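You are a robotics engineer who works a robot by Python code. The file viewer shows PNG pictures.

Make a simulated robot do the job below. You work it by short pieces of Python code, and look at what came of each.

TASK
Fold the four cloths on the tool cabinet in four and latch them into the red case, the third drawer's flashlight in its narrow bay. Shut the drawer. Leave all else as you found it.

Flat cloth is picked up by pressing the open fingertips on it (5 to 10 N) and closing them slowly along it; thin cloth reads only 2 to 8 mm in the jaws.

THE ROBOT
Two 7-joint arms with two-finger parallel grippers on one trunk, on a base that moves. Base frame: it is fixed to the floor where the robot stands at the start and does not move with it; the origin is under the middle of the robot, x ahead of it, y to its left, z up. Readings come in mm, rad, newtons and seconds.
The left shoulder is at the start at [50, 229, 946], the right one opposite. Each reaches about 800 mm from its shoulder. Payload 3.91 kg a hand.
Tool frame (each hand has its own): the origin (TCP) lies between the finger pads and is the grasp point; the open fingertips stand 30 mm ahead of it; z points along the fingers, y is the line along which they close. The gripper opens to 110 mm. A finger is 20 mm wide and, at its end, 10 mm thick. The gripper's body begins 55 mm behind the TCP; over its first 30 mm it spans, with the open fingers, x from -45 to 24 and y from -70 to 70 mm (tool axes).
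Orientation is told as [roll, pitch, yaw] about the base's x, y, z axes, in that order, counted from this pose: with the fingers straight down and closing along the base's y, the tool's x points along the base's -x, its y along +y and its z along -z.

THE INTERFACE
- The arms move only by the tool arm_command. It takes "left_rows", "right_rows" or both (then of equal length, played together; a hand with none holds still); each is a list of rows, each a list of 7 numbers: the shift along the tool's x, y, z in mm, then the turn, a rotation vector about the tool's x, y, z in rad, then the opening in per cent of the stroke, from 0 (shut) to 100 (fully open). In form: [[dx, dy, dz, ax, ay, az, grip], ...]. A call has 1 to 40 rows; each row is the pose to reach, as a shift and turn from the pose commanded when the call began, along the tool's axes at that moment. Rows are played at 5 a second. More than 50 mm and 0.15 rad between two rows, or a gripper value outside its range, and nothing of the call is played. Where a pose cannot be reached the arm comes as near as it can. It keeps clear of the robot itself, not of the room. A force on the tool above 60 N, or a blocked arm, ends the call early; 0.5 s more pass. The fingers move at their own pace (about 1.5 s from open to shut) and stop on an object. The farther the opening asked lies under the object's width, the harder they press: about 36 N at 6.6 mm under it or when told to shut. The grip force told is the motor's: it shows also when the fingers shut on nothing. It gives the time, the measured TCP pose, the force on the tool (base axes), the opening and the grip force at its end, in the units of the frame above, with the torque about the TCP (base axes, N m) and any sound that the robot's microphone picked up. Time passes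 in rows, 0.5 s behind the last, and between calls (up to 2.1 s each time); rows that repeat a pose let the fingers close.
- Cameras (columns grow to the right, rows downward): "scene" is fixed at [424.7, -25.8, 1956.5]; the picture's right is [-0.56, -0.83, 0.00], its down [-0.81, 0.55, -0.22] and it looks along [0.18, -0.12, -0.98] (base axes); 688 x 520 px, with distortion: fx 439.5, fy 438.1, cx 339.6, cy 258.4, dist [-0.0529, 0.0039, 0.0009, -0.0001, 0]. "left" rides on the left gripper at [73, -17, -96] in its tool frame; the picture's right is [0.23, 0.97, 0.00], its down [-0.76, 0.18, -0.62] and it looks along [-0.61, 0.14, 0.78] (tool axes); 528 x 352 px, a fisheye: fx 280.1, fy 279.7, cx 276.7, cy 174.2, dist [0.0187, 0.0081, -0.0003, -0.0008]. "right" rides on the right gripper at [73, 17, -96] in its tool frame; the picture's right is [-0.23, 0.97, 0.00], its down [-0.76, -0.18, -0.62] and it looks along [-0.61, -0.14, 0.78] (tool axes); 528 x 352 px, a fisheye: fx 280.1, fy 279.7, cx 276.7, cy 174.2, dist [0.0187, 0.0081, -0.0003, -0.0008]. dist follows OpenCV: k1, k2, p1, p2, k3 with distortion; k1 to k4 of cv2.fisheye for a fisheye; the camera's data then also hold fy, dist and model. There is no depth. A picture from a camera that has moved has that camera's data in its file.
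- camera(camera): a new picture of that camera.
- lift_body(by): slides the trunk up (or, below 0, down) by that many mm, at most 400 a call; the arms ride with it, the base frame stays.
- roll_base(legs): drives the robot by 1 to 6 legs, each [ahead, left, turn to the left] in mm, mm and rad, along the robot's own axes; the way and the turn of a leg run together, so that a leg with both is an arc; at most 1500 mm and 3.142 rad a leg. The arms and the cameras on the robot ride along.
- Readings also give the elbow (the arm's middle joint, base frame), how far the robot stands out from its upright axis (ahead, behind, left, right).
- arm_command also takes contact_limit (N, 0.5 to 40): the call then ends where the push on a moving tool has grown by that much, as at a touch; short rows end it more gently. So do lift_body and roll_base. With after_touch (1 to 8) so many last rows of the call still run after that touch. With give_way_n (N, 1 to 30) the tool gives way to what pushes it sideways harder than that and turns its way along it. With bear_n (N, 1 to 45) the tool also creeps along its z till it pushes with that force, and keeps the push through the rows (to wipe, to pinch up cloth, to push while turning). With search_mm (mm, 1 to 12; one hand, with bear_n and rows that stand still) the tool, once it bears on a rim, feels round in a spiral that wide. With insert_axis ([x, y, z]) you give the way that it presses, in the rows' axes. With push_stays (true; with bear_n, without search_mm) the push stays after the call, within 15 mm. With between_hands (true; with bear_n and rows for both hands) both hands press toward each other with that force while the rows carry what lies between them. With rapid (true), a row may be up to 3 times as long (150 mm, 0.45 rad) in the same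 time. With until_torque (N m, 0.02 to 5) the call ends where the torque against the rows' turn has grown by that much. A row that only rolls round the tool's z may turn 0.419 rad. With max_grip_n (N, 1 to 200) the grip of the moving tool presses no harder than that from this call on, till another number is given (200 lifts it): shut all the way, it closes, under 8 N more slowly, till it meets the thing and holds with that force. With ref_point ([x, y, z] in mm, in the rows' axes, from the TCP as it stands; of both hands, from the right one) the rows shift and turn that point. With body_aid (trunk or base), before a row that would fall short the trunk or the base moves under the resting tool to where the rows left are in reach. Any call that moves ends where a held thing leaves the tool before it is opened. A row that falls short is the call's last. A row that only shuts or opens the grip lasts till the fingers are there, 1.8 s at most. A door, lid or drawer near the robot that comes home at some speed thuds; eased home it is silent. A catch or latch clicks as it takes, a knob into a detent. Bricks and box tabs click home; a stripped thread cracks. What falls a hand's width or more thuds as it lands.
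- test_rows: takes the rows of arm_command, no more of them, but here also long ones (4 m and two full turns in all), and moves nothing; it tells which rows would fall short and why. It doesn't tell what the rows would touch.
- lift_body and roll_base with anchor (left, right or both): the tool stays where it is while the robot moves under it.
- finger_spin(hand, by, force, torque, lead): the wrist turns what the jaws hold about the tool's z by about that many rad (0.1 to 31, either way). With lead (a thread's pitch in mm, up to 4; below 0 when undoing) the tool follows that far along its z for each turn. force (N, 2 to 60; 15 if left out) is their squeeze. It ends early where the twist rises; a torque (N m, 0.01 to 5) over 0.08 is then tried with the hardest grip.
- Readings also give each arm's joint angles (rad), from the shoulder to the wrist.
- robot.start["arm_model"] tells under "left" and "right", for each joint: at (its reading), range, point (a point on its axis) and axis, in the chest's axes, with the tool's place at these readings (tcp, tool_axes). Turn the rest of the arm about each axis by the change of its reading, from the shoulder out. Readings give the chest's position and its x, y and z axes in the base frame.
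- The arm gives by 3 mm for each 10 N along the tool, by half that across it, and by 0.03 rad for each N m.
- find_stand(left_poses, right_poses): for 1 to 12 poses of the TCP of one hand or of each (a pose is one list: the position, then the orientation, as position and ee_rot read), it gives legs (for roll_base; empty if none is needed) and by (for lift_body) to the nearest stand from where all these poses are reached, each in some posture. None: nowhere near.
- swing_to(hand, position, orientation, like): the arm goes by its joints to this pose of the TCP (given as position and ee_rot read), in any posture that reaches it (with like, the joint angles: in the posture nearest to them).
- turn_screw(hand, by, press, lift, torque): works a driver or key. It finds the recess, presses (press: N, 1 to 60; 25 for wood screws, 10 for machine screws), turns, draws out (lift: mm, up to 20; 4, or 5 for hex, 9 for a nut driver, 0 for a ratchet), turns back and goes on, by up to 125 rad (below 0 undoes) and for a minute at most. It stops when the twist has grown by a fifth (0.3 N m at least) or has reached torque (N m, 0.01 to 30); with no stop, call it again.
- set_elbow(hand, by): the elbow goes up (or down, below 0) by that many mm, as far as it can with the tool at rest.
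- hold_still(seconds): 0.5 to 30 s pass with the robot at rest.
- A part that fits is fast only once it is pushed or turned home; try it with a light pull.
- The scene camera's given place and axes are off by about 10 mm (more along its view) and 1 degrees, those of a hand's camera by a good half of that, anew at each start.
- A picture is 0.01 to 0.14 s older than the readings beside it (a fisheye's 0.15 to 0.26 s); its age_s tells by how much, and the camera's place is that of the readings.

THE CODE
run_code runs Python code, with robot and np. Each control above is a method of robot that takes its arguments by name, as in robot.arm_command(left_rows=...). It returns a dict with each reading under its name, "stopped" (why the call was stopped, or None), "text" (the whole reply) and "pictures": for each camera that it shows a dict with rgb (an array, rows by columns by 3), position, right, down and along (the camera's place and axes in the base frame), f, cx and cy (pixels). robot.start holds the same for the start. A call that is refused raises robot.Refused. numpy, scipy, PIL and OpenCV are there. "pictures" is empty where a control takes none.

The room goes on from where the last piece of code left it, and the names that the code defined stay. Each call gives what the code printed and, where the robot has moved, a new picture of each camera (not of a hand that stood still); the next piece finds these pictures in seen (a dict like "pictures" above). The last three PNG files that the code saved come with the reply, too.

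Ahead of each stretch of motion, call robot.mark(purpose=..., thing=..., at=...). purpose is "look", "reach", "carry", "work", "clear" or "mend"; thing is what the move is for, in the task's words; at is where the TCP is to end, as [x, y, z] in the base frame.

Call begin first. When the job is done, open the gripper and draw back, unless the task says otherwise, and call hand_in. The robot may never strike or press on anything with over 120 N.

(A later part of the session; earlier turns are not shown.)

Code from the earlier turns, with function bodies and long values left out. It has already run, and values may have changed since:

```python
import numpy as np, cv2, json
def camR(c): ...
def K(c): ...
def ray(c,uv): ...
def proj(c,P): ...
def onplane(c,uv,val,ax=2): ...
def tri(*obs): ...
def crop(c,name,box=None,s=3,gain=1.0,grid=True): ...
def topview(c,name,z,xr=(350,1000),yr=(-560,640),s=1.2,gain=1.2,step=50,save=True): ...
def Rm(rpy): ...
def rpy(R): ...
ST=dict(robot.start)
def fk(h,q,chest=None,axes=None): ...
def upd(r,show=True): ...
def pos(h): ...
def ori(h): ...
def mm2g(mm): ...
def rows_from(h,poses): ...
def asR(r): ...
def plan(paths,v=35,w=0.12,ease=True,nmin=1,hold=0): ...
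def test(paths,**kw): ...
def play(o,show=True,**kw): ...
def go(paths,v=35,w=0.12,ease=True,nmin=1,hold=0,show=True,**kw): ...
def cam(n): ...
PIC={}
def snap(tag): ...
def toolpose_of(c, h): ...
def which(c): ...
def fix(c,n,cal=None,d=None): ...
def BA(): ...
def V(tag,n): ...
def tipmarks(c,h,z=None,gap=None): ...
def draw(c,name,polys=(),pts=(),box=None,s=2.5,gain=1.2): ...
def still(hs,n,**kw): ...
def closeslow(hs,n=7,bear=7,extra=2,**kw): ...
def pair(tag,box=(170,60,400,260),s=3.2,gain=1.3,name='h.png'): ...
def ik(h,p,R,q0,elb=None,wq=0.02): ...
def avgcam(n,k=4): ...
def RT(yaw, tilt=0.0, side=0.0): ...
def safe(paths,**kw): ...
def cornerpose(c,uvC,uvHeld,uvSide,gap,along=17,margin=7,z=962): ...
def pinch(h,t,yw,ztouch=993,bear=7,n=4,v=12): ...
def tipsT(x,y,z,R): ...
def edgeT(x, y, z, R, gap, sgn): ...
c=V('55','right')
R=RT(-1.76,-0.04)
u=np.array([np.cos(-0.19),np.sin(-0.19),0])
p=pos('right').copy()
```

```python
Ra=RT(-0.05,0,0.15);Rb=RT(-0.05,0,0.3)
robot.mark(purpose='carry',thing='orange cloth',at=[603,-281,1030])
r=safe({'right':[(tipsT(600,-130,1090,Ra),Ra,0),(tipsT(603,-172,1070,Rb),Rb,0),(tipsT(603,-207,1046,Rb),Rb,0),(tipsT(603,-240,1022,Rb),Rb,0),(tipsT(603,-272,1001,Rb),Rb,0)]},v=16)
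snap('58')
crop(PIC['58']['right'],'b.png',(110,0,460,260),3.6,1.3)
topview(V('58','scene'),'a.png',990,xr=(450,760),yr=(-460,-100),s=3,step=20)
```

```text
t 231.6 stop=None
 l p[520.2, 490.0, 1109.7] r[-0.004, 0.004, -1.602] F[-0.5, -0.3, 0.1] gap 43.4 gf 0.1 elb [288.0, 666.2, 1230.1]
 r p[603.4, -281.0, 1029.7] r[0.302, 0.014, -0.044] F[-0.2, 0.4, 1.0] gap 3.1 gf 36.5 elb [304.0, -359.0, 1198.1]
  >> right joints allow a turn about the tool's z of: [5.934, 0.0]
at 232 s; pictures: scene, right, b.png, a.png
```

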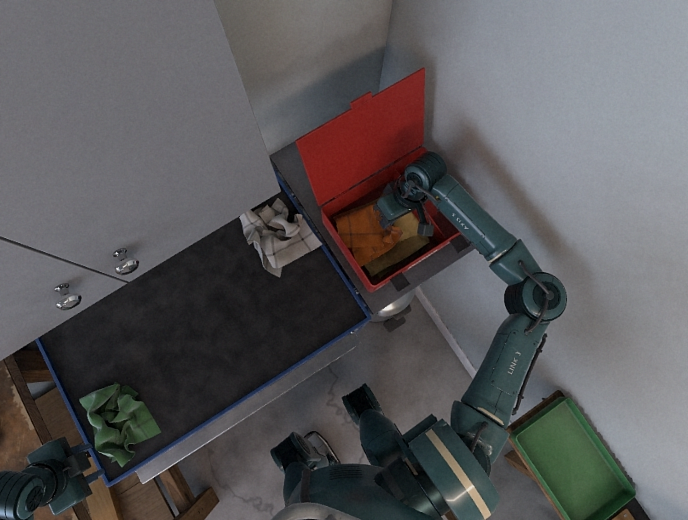

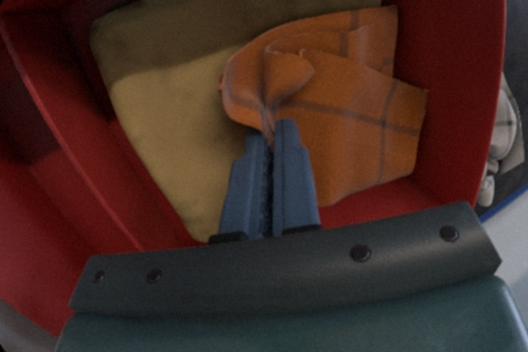

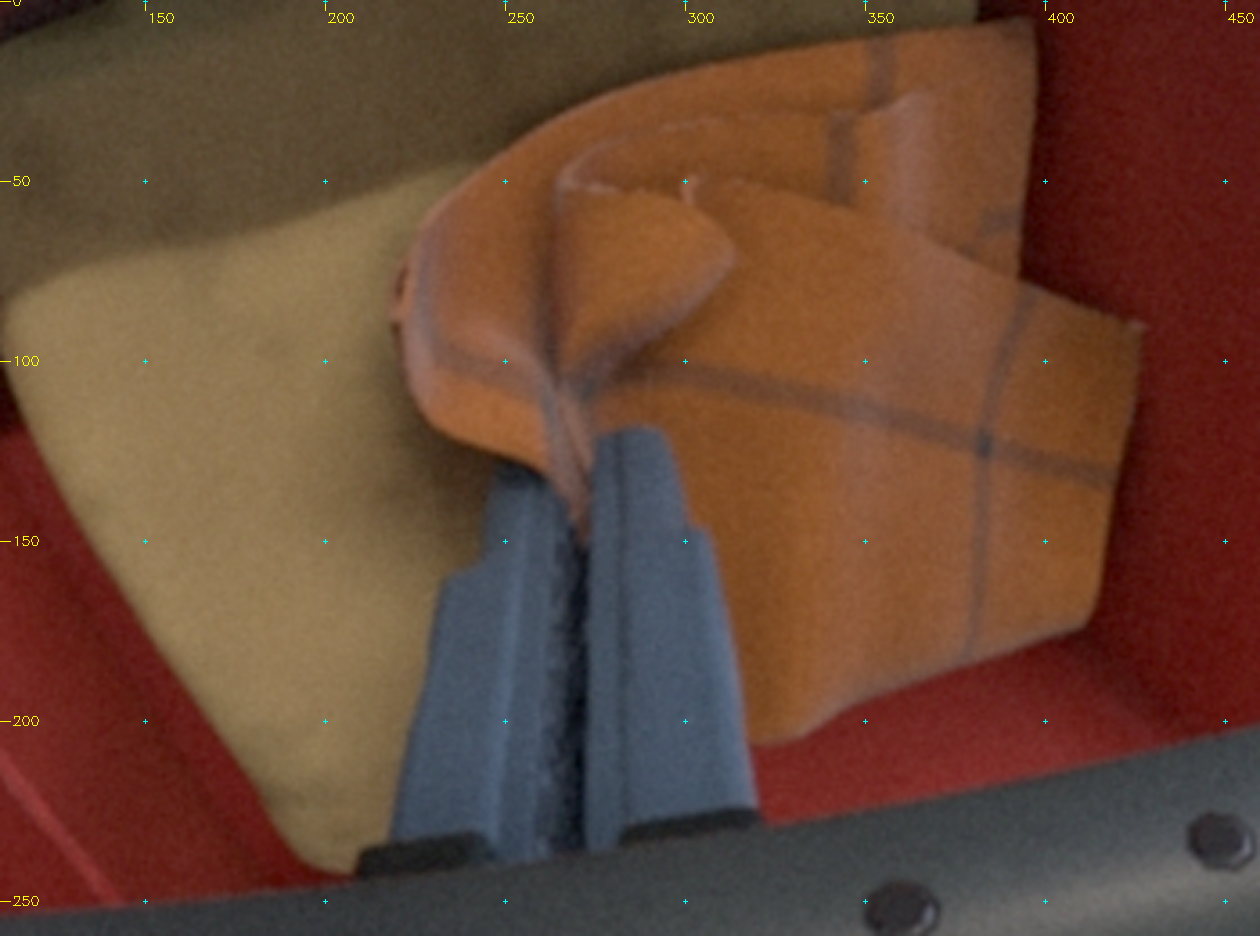

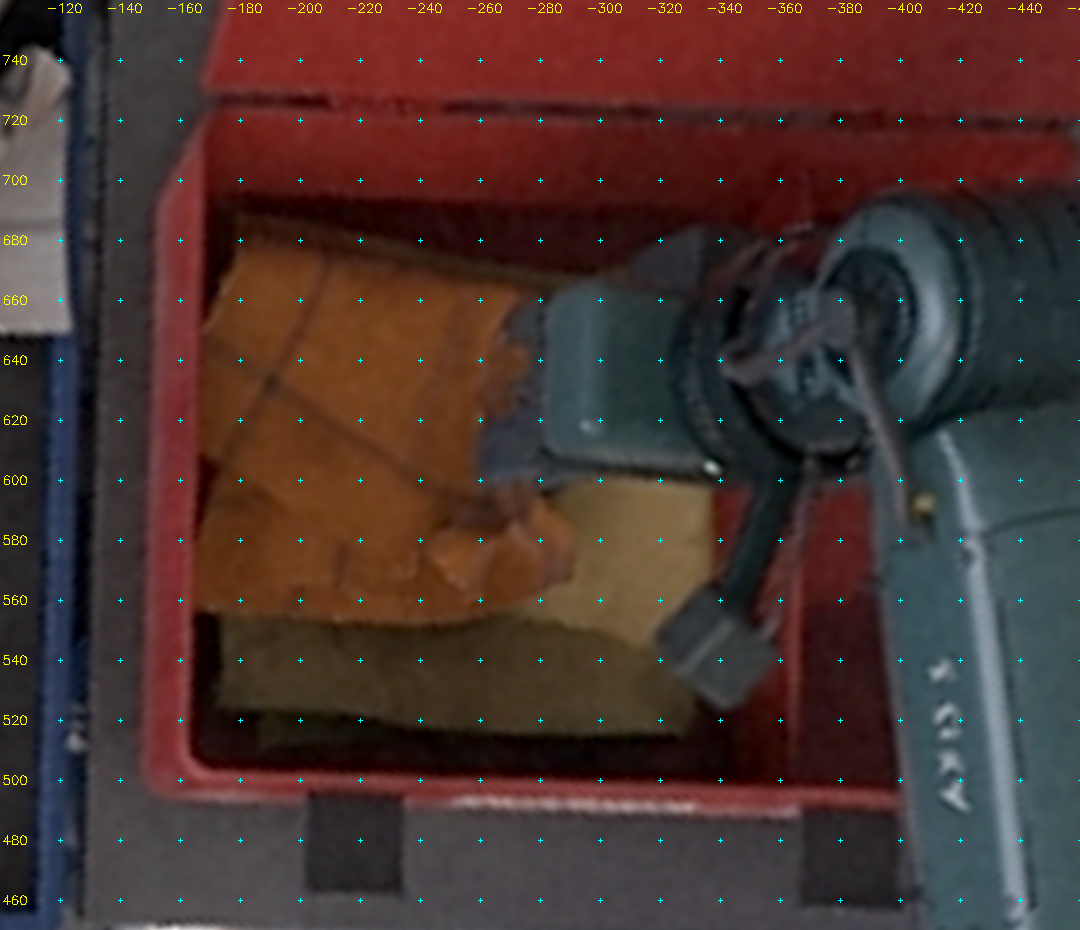

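```python
Rb=RT(-0.06,0,0.3);Rc=RT(-0.06,0,0.12);Rd=RT(-0.08,0,0.0)
r=safe({'right':[(tipsT(602,-290,999,Rb),Rb,0)]},v=10,nmin=3,show=False)
robot.mark(purpose='clear',thing='orange cloth',at=[600,-260,1085])
r=safe({'right':[(tipsT(602,-294,997,Rb),Rb,mm2g(14)),(tipsT(602,-312,996,Rc),Rc,mm2g(15)),(tipsT(602,-326,1000,Rd),Rd,mm2g(15)),(tipsT(602,-326,1030,Rd),Rd,mm2g(18)),([600,-265,1088],RT(-0.25),mm2g(40))]},v=13)
snap('59')
crop(PIC['59']['right'],'b.png',(110,0,460,260),3.6,1.4)
topview(V('59','right'),'a.png',990,xr=(490,720),yr=(-380,-140),s=4,step=20,gain=1.4)
```

```text
t 235.3 stop=None
 l p[520.2, 490.0, 1109.7] r[-0.003, 0.004, -1.602] F[-0.5, -0.3, 0.2] gap 43.4 gf 0.2 elb [286.8, 666.0, 1231.1]
 r p[599.4, -265.5, 1088.0] r[0.002, 0.0, -0.244] F[0.0, 0.0, 0.6] gap 38.8 gf 0.0 elb [317.1, -352.9, 1222.1]
  >> right joints allow a turn about the tool's z of: [5.411, -0.349]
at 235 s; pictures: scene, right, b.png, a.png
```

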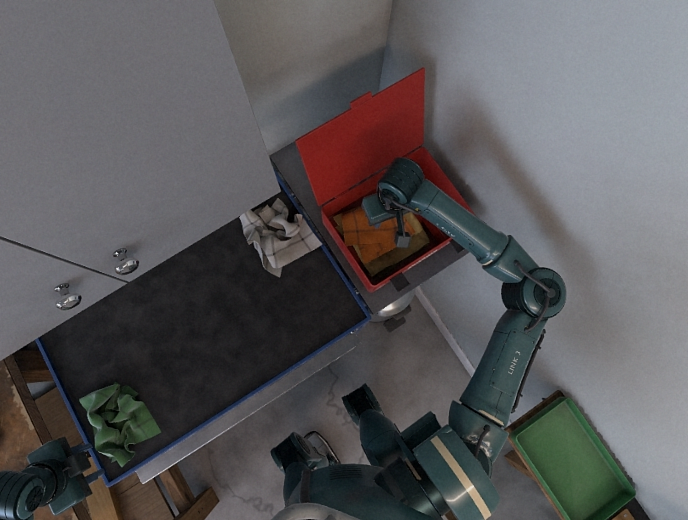

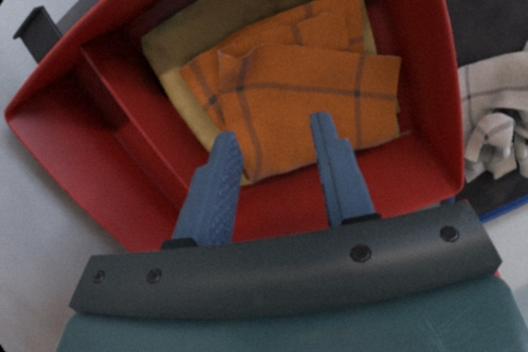

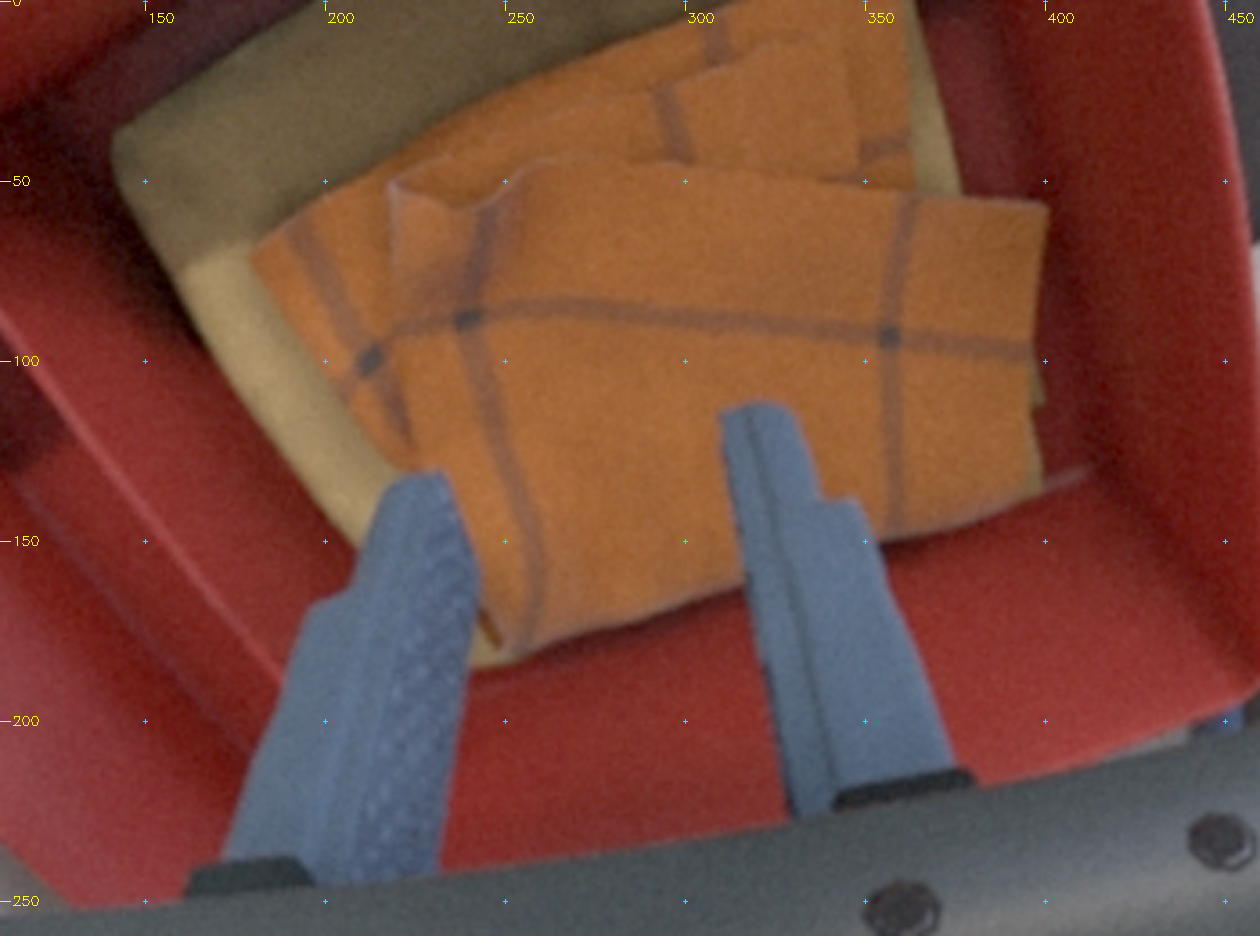

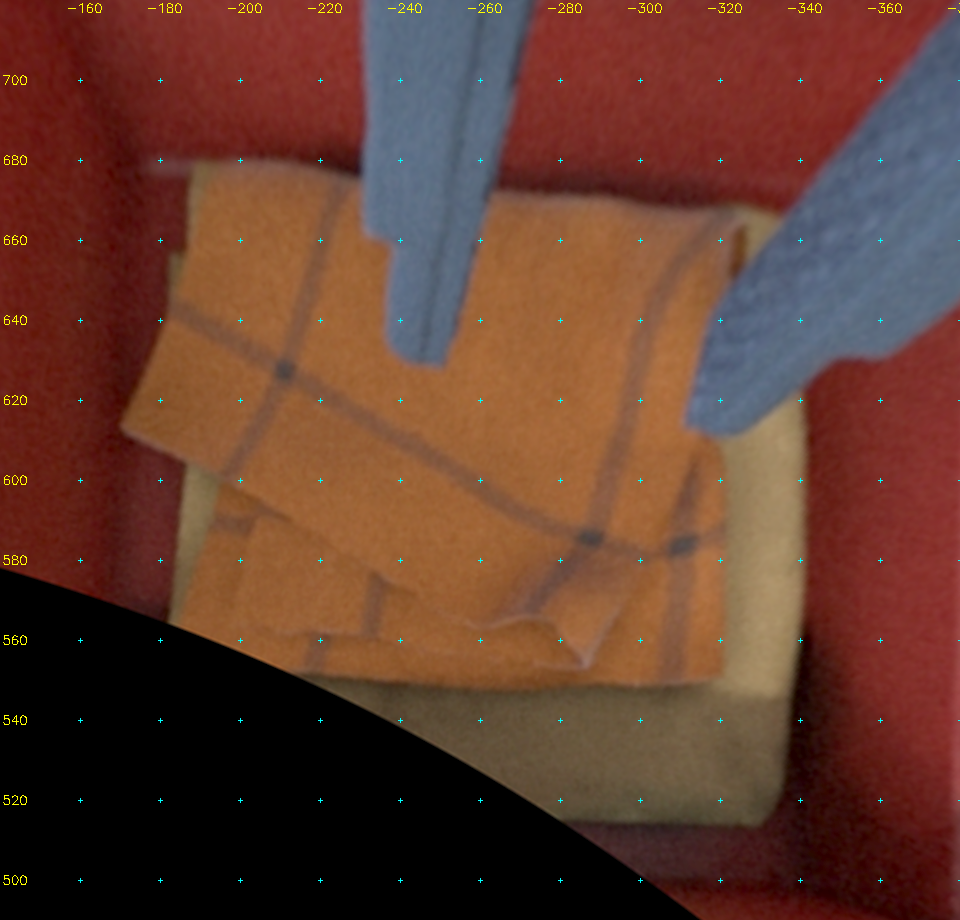

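```python
cs=V('59','scene');cr=V('59','right')
crop(PIC['59']['scene'],'a.png',(325,185,435,285),9,1.5)
# height of the check crossing from two right-camera views / scene
for z in (975,980,985,990,995,1000):
    P=onplane(cr,(356.3,93.3),z);print(z,P,proj(cs,P[None])[0])
    P=onplane(cr,(239.5,87.7),z);print('   ',P,proj(cs,P[None])[0])
```

```text
975 [ 634.577 -209.916  975.   ] [356.632 230.098]
    [ 589.201 -291.883  975.   ] [396.532 226.478]
980 [ 632.164 -210.374  980.   ] [357.453 230.233]
    [ 587.872 -290.384  980.   ] [396.601 226.681]
985 [ 629.751 -210.832  985.   ] [358.282 230.369]
    [ 586.543 -288.885  985.   ] [396.67  226.886]
990 [ 627.339 -211.29   990.   ] [359.12  230.506]
    [ 585.214 -287.386  990.   ] [396.74  227.093]
995 [ 624.926 -211.748  995.   ] [359.967 230.645]
    [ 583.885 -285.886  995.   ] [396.811 227.302]
1000 [ 622.514 -212.206 1000.   ] [360.823 230.786]
    [ 582.556 -284.387 1000.   ] [396.883 227.513]
at 235 s; pictures: a.png
```

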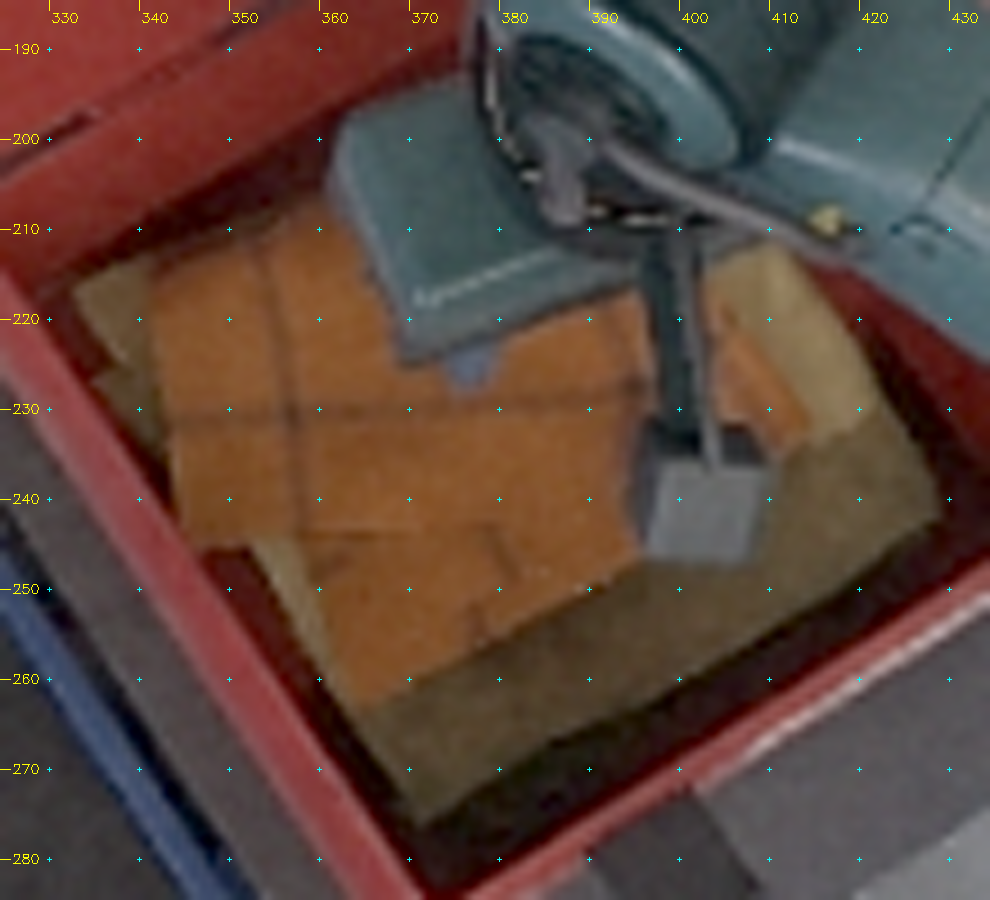

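```python
R=RT(-0.2)
robot.mark(purpose='work',thing='orange cloth',at=[598,-207,1002])
r=safe({'right':[(tipsT(632,-220,1025,R),R,mm2g(14)),(tipsT(641,-209,990,R),R,mm2g(8)),(tipsT(640,-208,973,R),R,mm2g(8))]},v=18)
r=safe({'right':[(tipsT(620,-207,972.5,R),R,None),(tipsT(598,-207,972.5,R),R,None)]},v=9)
snap('60')
crop(PIC['60']['right'],'b.png',(60,0,460,260),3.2,1.4)
crop(PIC['60']['scene'],'a.png',(325,185,435,285),9,1.5)
```

```text
t 237.3 stop=None
 l p[519.4, 490.5, 1110.2] r[-0.002, 0.003, -1.604] F[-0.4, -0.3, 0.2] gap 43.4 gf 0.1 elb [286.8, 666.0, 1231.1]
 r p[640.7, -208.0, 1007.8] r[-0.004, -0.002, -0.206] F[1.1, -0.9, 10.4] gap 7.3 gf 0.5 elb [363.1, -322.9, 1196.3]
  >> right joints allow a turn about the tool's z of: [5.411, -0.524]
t 239.1 stop=None
 l p[519.7, 491.0, 1109.7] r[-0.004, 0.003, -1.602] F[-0.5, -0.3, 0.2] gap 43.4 gf 0.2 elb [287.8, 666.1, 1229.0]
 r p[601.7, -205.3, 1006.0] r[0.009, -0.017, -0.192] F[7.9, 1.7, 14.3] gap 7.0 gf 0.0 elb [331.0, -345.1, 1197.9]
  >> right joints allow a turn about the tool's z of: [5.411, -0.524]
at 240 s; pictures: scene, right, b.png, a.png
```

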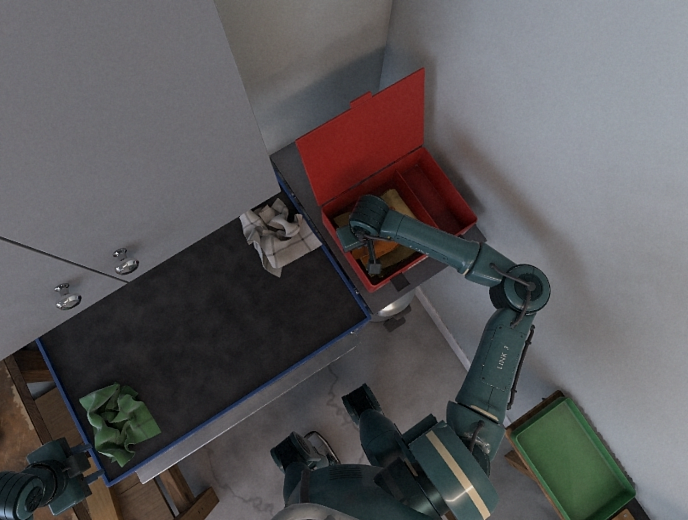

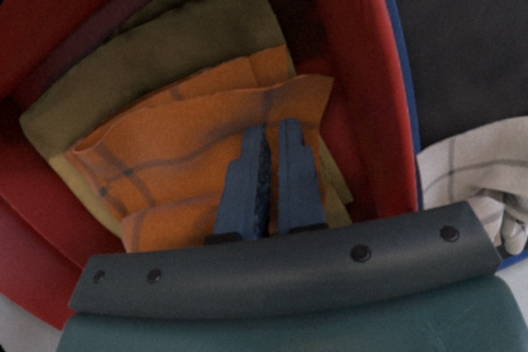

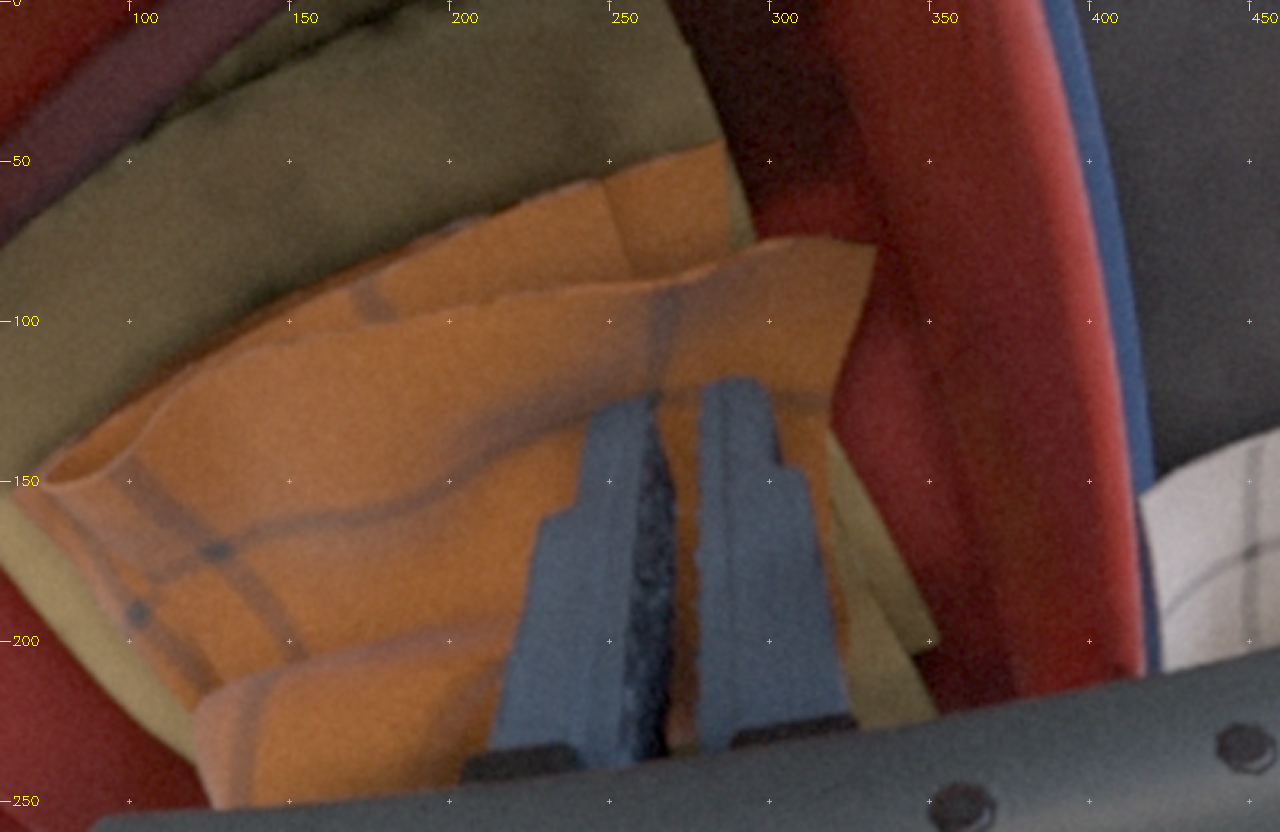

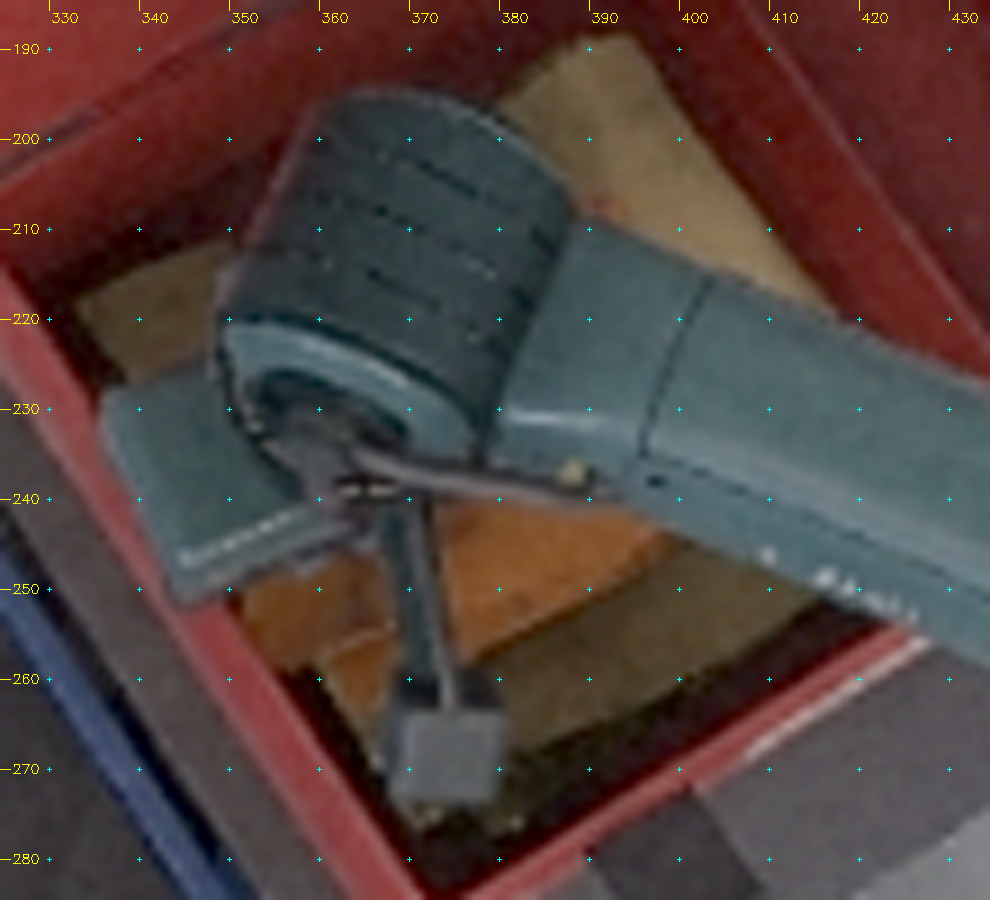

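```python
robot.mark(purpose='clear',thing='orange cloth',at=[625,-215,1110])
r=safe({'right':[([601,-206,1040],None,None),([625,-215,1110],RT(-0.3),mm2g(40))]},v=28)
snap('61')
crop(PIC['61']['right'],'b.png',(60,0,460,260),3.2,1.4)
topview(V('61','right'),'a.png',983,xr=(490,720),yr=(-380,-140),s=4,step=20,gain=1.4)
```

```text
t 241.5 stop=None
 l p[520.4, 490.1, 1109.8] r[-0.003, 0.005, -1.604] F[-0.4, -0.4, 0.1] gap 43.4 gf 0.0 elb [287.8, 666.1, 1229.0]
 r p[623.2, -216.9, 1101.2] r[-0.004, 0.025, -0.305] F[0.0, 0.3, 0.6] gap 39.5 gf 0.1 elb [354.8, -327.9, 1227.0]
  >> right joints allow a turn about the tool's z of: [5.411, -0.524]
at 242 s; pictures: scene, right, b.png, a.png
```

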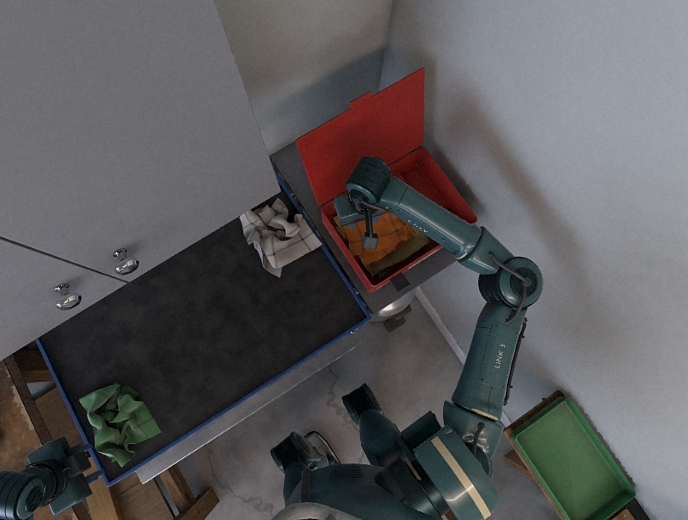

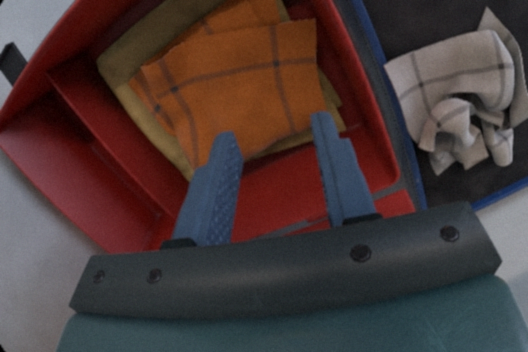

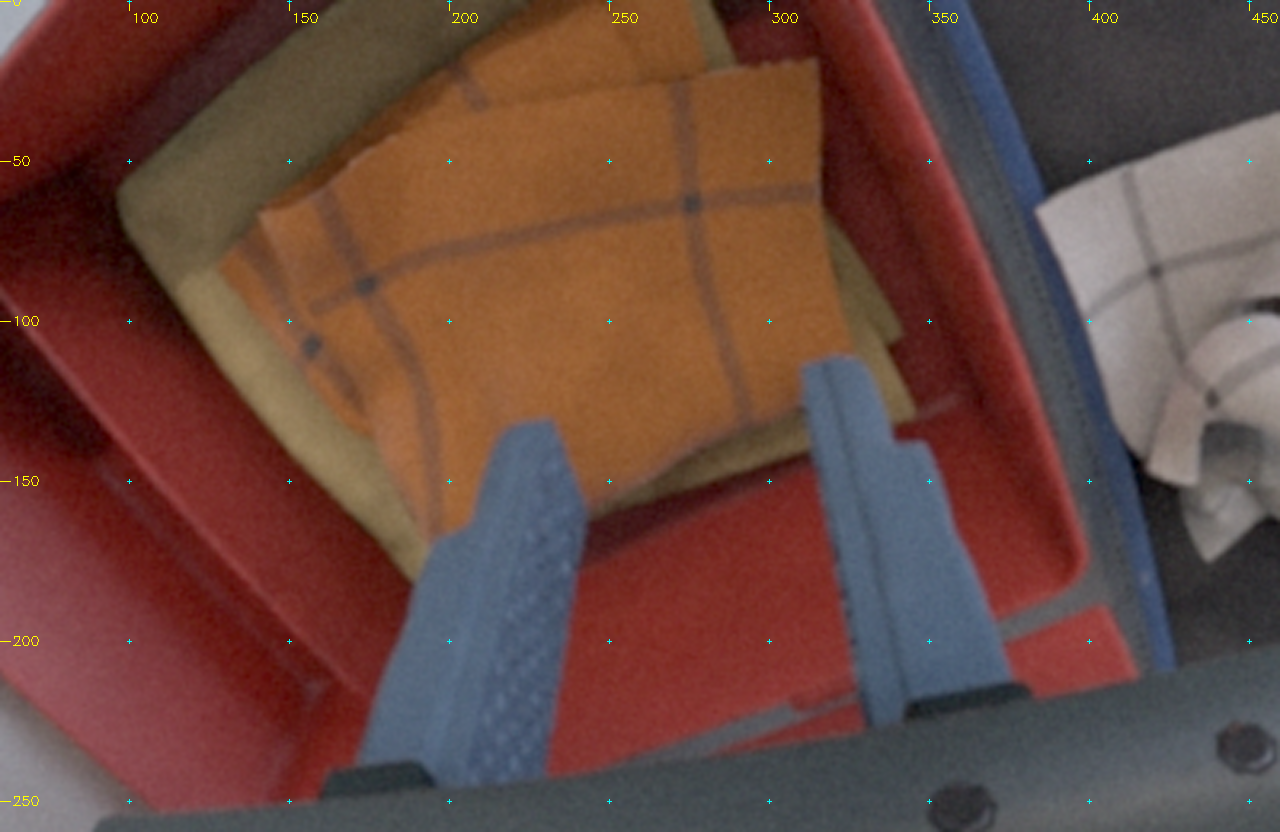

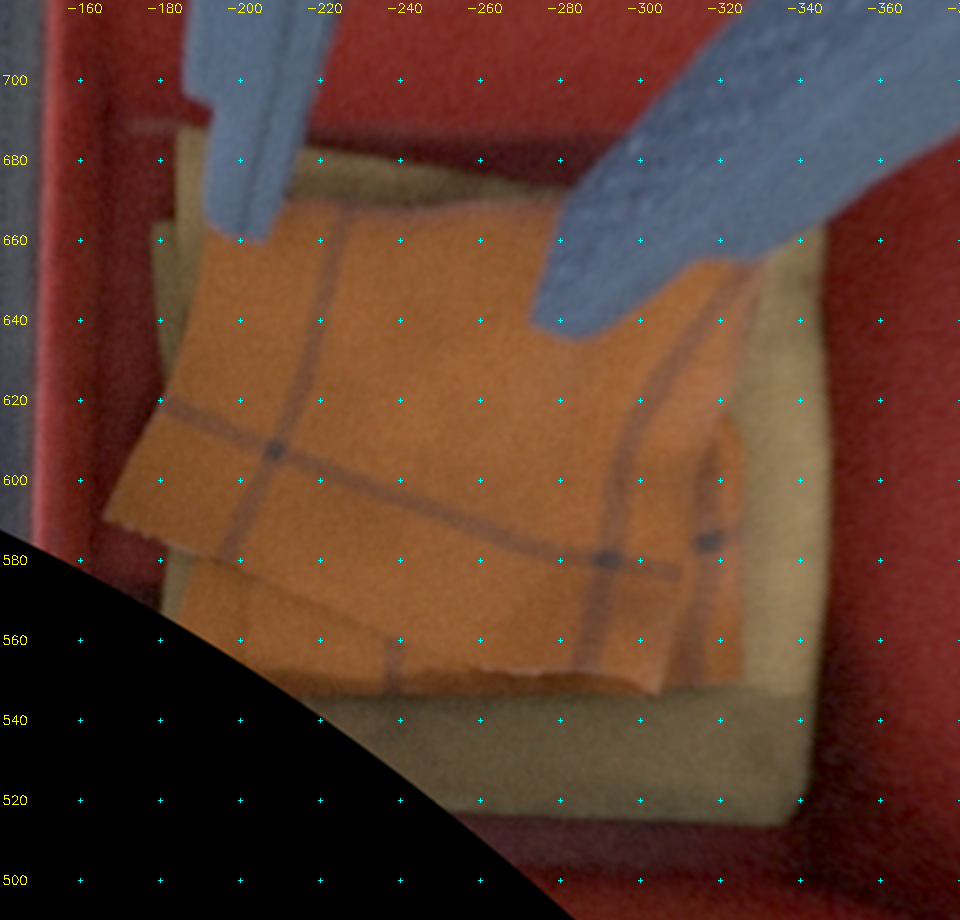

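```python
R=RT(-0.3)
robot.mark(purpose='work',thing='orange cloth',at=[578,-224,1008])
r=safe({'right':[(tipsT(622,-208,1030,R),R,mm2g(14)),(tipsT(620,-204,992,R),R,mm2g(8)),(tipsT(618,-204,978.5,R),R,mm2g(8))]},v=20)
r=safe({'right':[(tipsT(598,-214,978,R),R,None),(tipsT(577,-225,978,R),R,None)]},v=9)
robot.mark(purpose='clear',thing='orange cloth',at=[605,-190,1120])
r=safe({'right':[([577,-225,1040],None,None),([605,-190,1120],RT(-0.45),mm2g(40))]},v=28)
snap('62')
crop(PIC['62']['right'],'b.png',None,2.4,1.4)
topview(V('62','right'),'a.png',983,xr=(490,720),yr=(-380,-140),s=4,step=20,gain=1.4)
```

```text
t 243.3 stop=None
 l p[520.2, 490.2, 1109.8] r[-0.002, 0.003, -1.604] F[-0.3, -0.3, 0.1] gap 43.4 gf 0.2 elb [287.8, 666.1, 1229.0]
 r p[618.6, -204.0, 1010.0] r[-0.005, -0.007, -0.302] F[1.1, -0.2, 4.1] gap 7.3 gf 0.1 elb [347.0, -334.9, 1198.9]
  >> right joints allow a turn about the tool's z of: [5.236, -0.524]
t 244.9 stop=None
 l p[520.1, 490.5, 1109.6] r[-0.004, 0.004, -1.602] F[-0.5, -0.4, 0.2] gap 43.4 gf 0.1 elb [287.8, 666.1, 1229.0]
 r p[577.8, -224.0, 1009.5] r[0.007, -0.005, -0.3] F[2.9, 1.8, 6.4] gap 7.3 gf 0.0 elb [306.9, -357.9, 1198.2]
  >> right joints allow a turn about the tool's z of: [5.236, -0.698]
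t 246.7 stop=None
 l p[520.3, 490.0, 1109.8] r[-0.003, 0.005, -1.604] F[-0.4, -0.3, 0.1] gap 43.4 gf 0.1 elb [287.0, 666.0, 1231.0]
 r p[605.0, -191.2, 1116.2] r[-0.002, 0.005, -0.445] F[0.0, 0.0, 0.6] gap 39.5 gf 0.0 elb [350.2, -331.1, 1234.0]
  >> right joints allow a turn about the tool's z of: [5.061, -0.873]
at 247 s; pictures: scene, right, b.png, a.png
```

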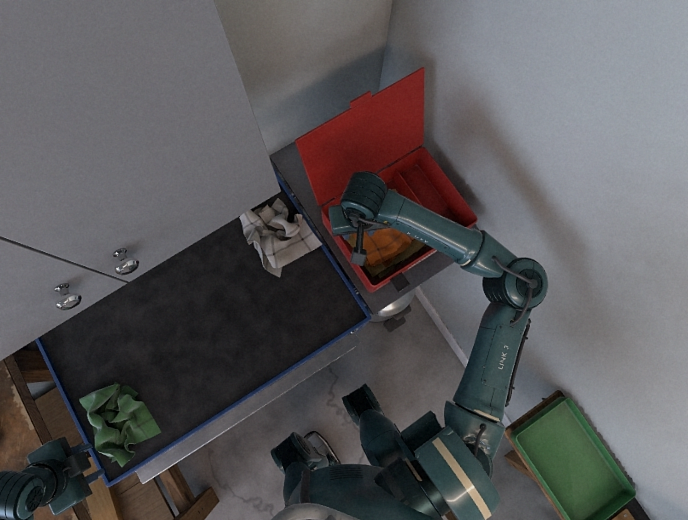

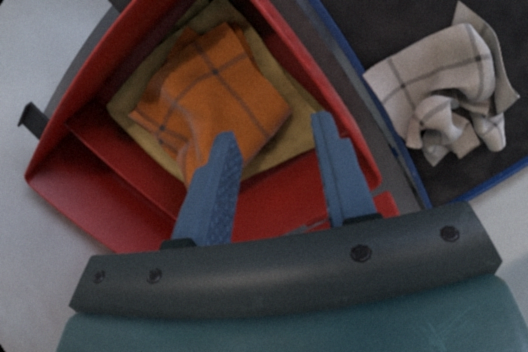

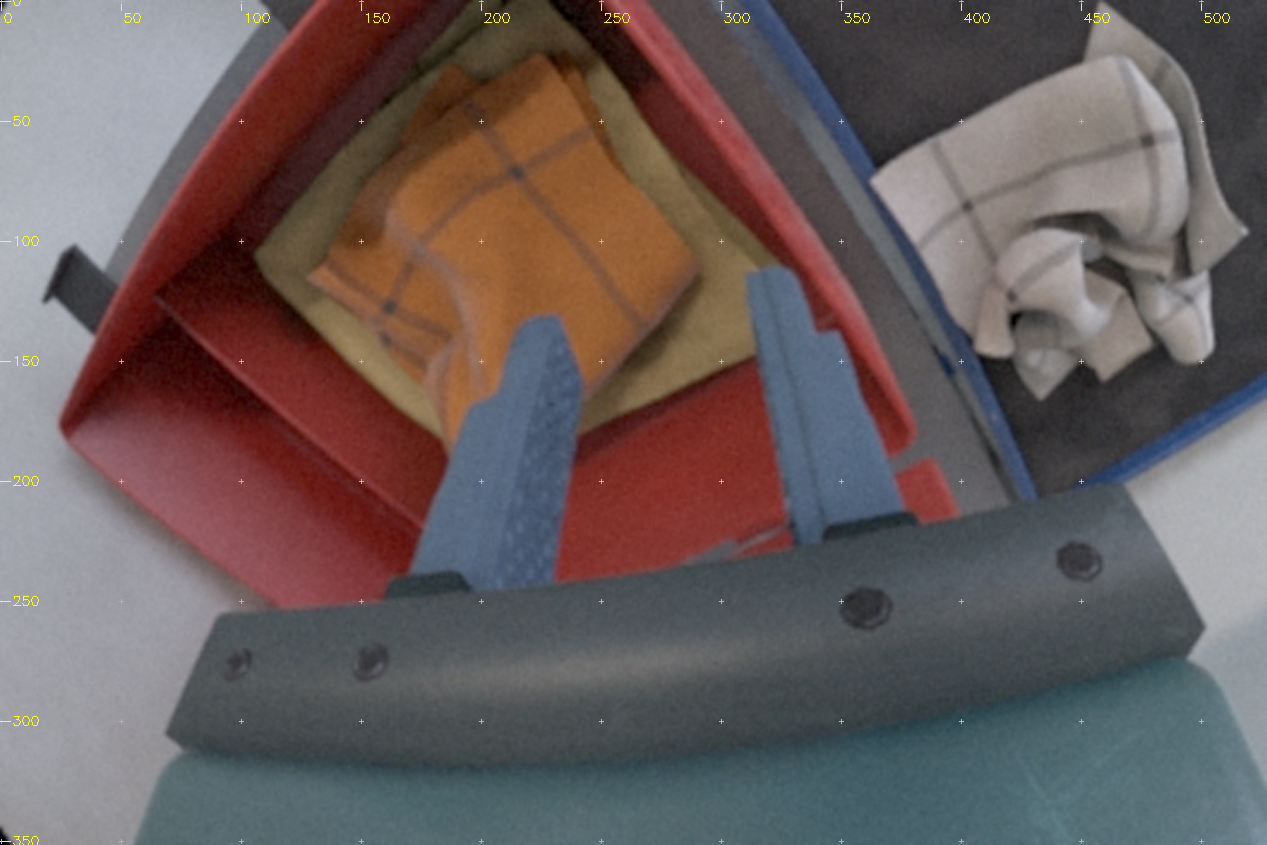

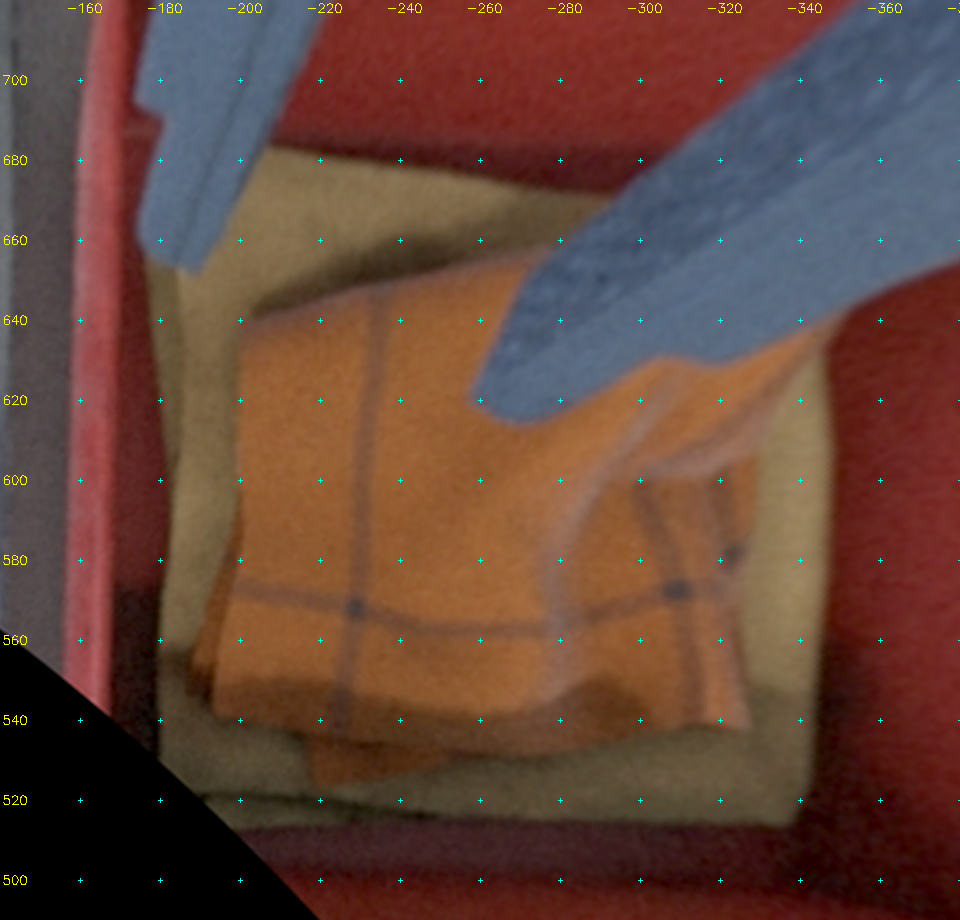

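```python
crop(PIC['62']['right'],'a.png',(350,0,528,180),6,1.3)
crop(PIC['61']['right'],'b.png',(375,0,528,185),6,1.3)
topview(V('62','right'),'c.png',968,xr=(620,880),yr=(-150,50),s=4,step=20,gain=1.3)
```

```text
at 247 s; pictures: a.png, b.png, c.png
```

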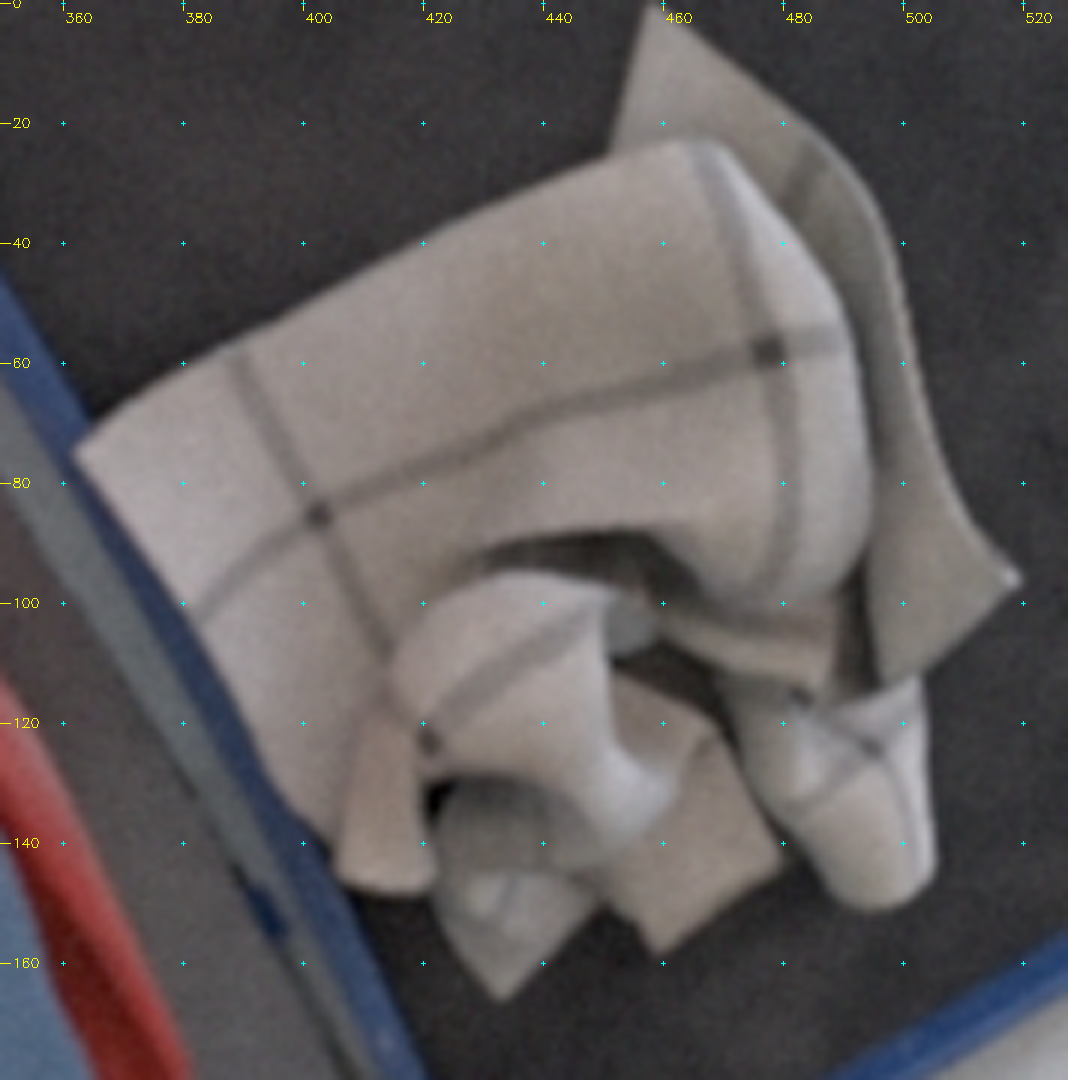

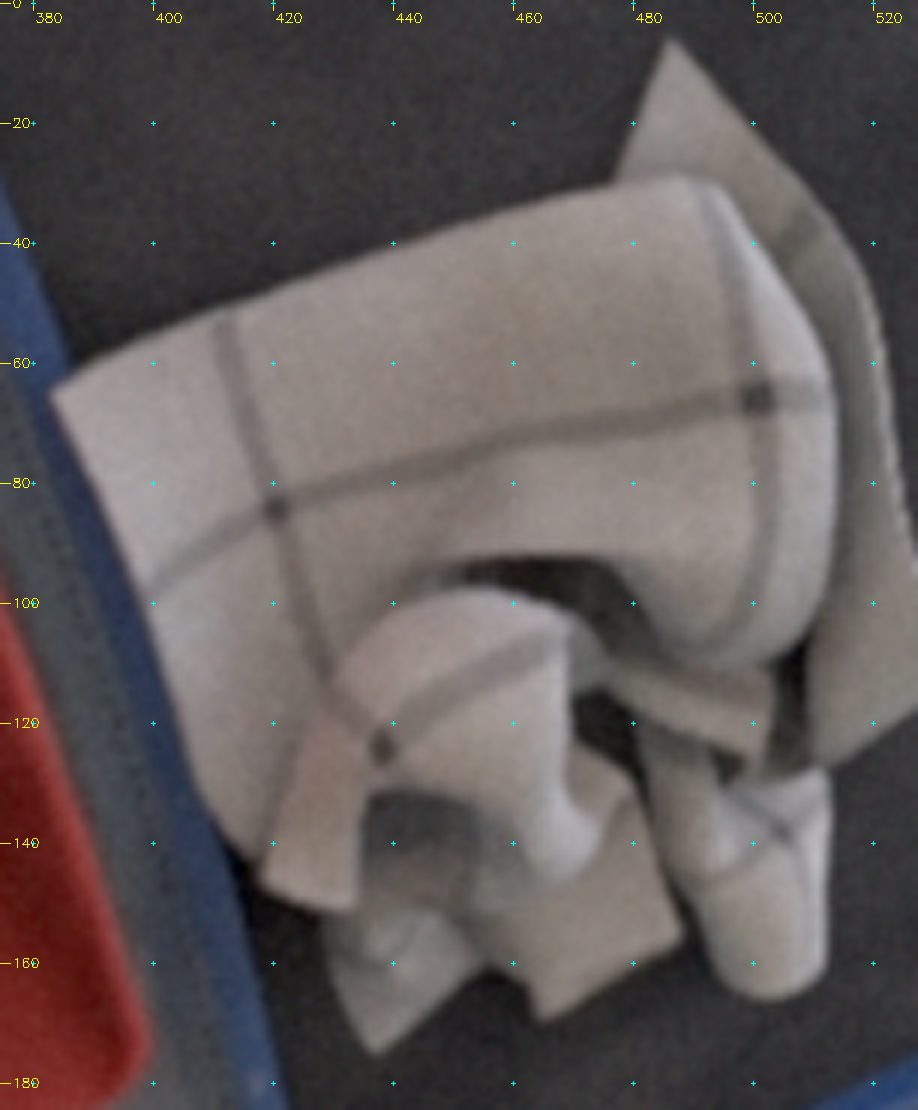

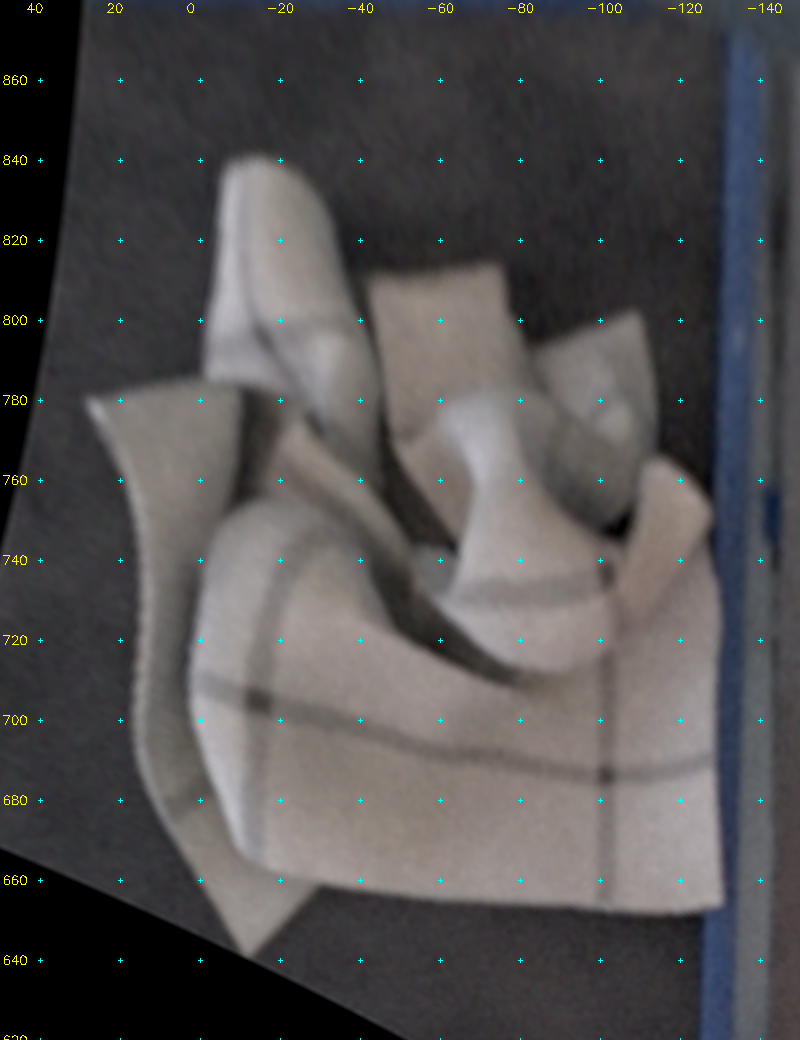

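```python
crop(PIC['62']['scene'],'a.png',(232,190,332,285),10,1.1)
c1=V('61','right');c2=V('62','right');c3=V('57','right')
print('W2',tri((c1,(486.3,5.5)),(c3,(349.3,92.5))))
for z in (962,970,980): print(z,onplane(c1,(486.3,5.5),z),onplane(c3,(349.3,92.5),z), 'W1',onplane(c1,(382.5,65.5),z),onplane(c2,(361.5,75),z))
print('cross mid',tri((c1,(500.3,65.5)),(c2,(476.8,57.8)),(c3,(344,148))))
print('top fold',tri((c1,(491,29)),(c2,(466,23)),(c3,(348,114))))
print(fk.__doc__, ST['left_joint angles'],ST['right_joint angles'])
```

```text
W2 (array([645.4,  -4.8, 956.2]), [0.2, 0.2])
962 [643.197  -8.983 962.   ] [643.075  -5.597 962.   ] W1 [ 656.94 -129.54  962.  ] [ 656.352 -130.538  962.   ]
970 [640.461 -14.648 970.   ] [639.516  -6.808 970.   ] W1 [ 653.741 -131.141  970.   ] [ 652.907 -130.925  970.   ]
980 [637.042 -21.729 980.   ] [635.066  -8.322 980.   ] W1 [ 649.743 -133.141  980.   ] [ 648.601 -131.408  980.   ]
cross mid (array([692.5, -24.4, 986.7]), [0.3, 0.7, 0.7])
top fold (array([666.3, -11.3, 964.3]), [0.5, 0.3, 0.2])
None [1.773, 1.236, -1.501, 1.936, 1.728, -1.796, -0.887] [1.712, 1.018, -1.452, 1.569, -1.491, 1.815, -2.128]
at 247 s; pictures: a.png
```

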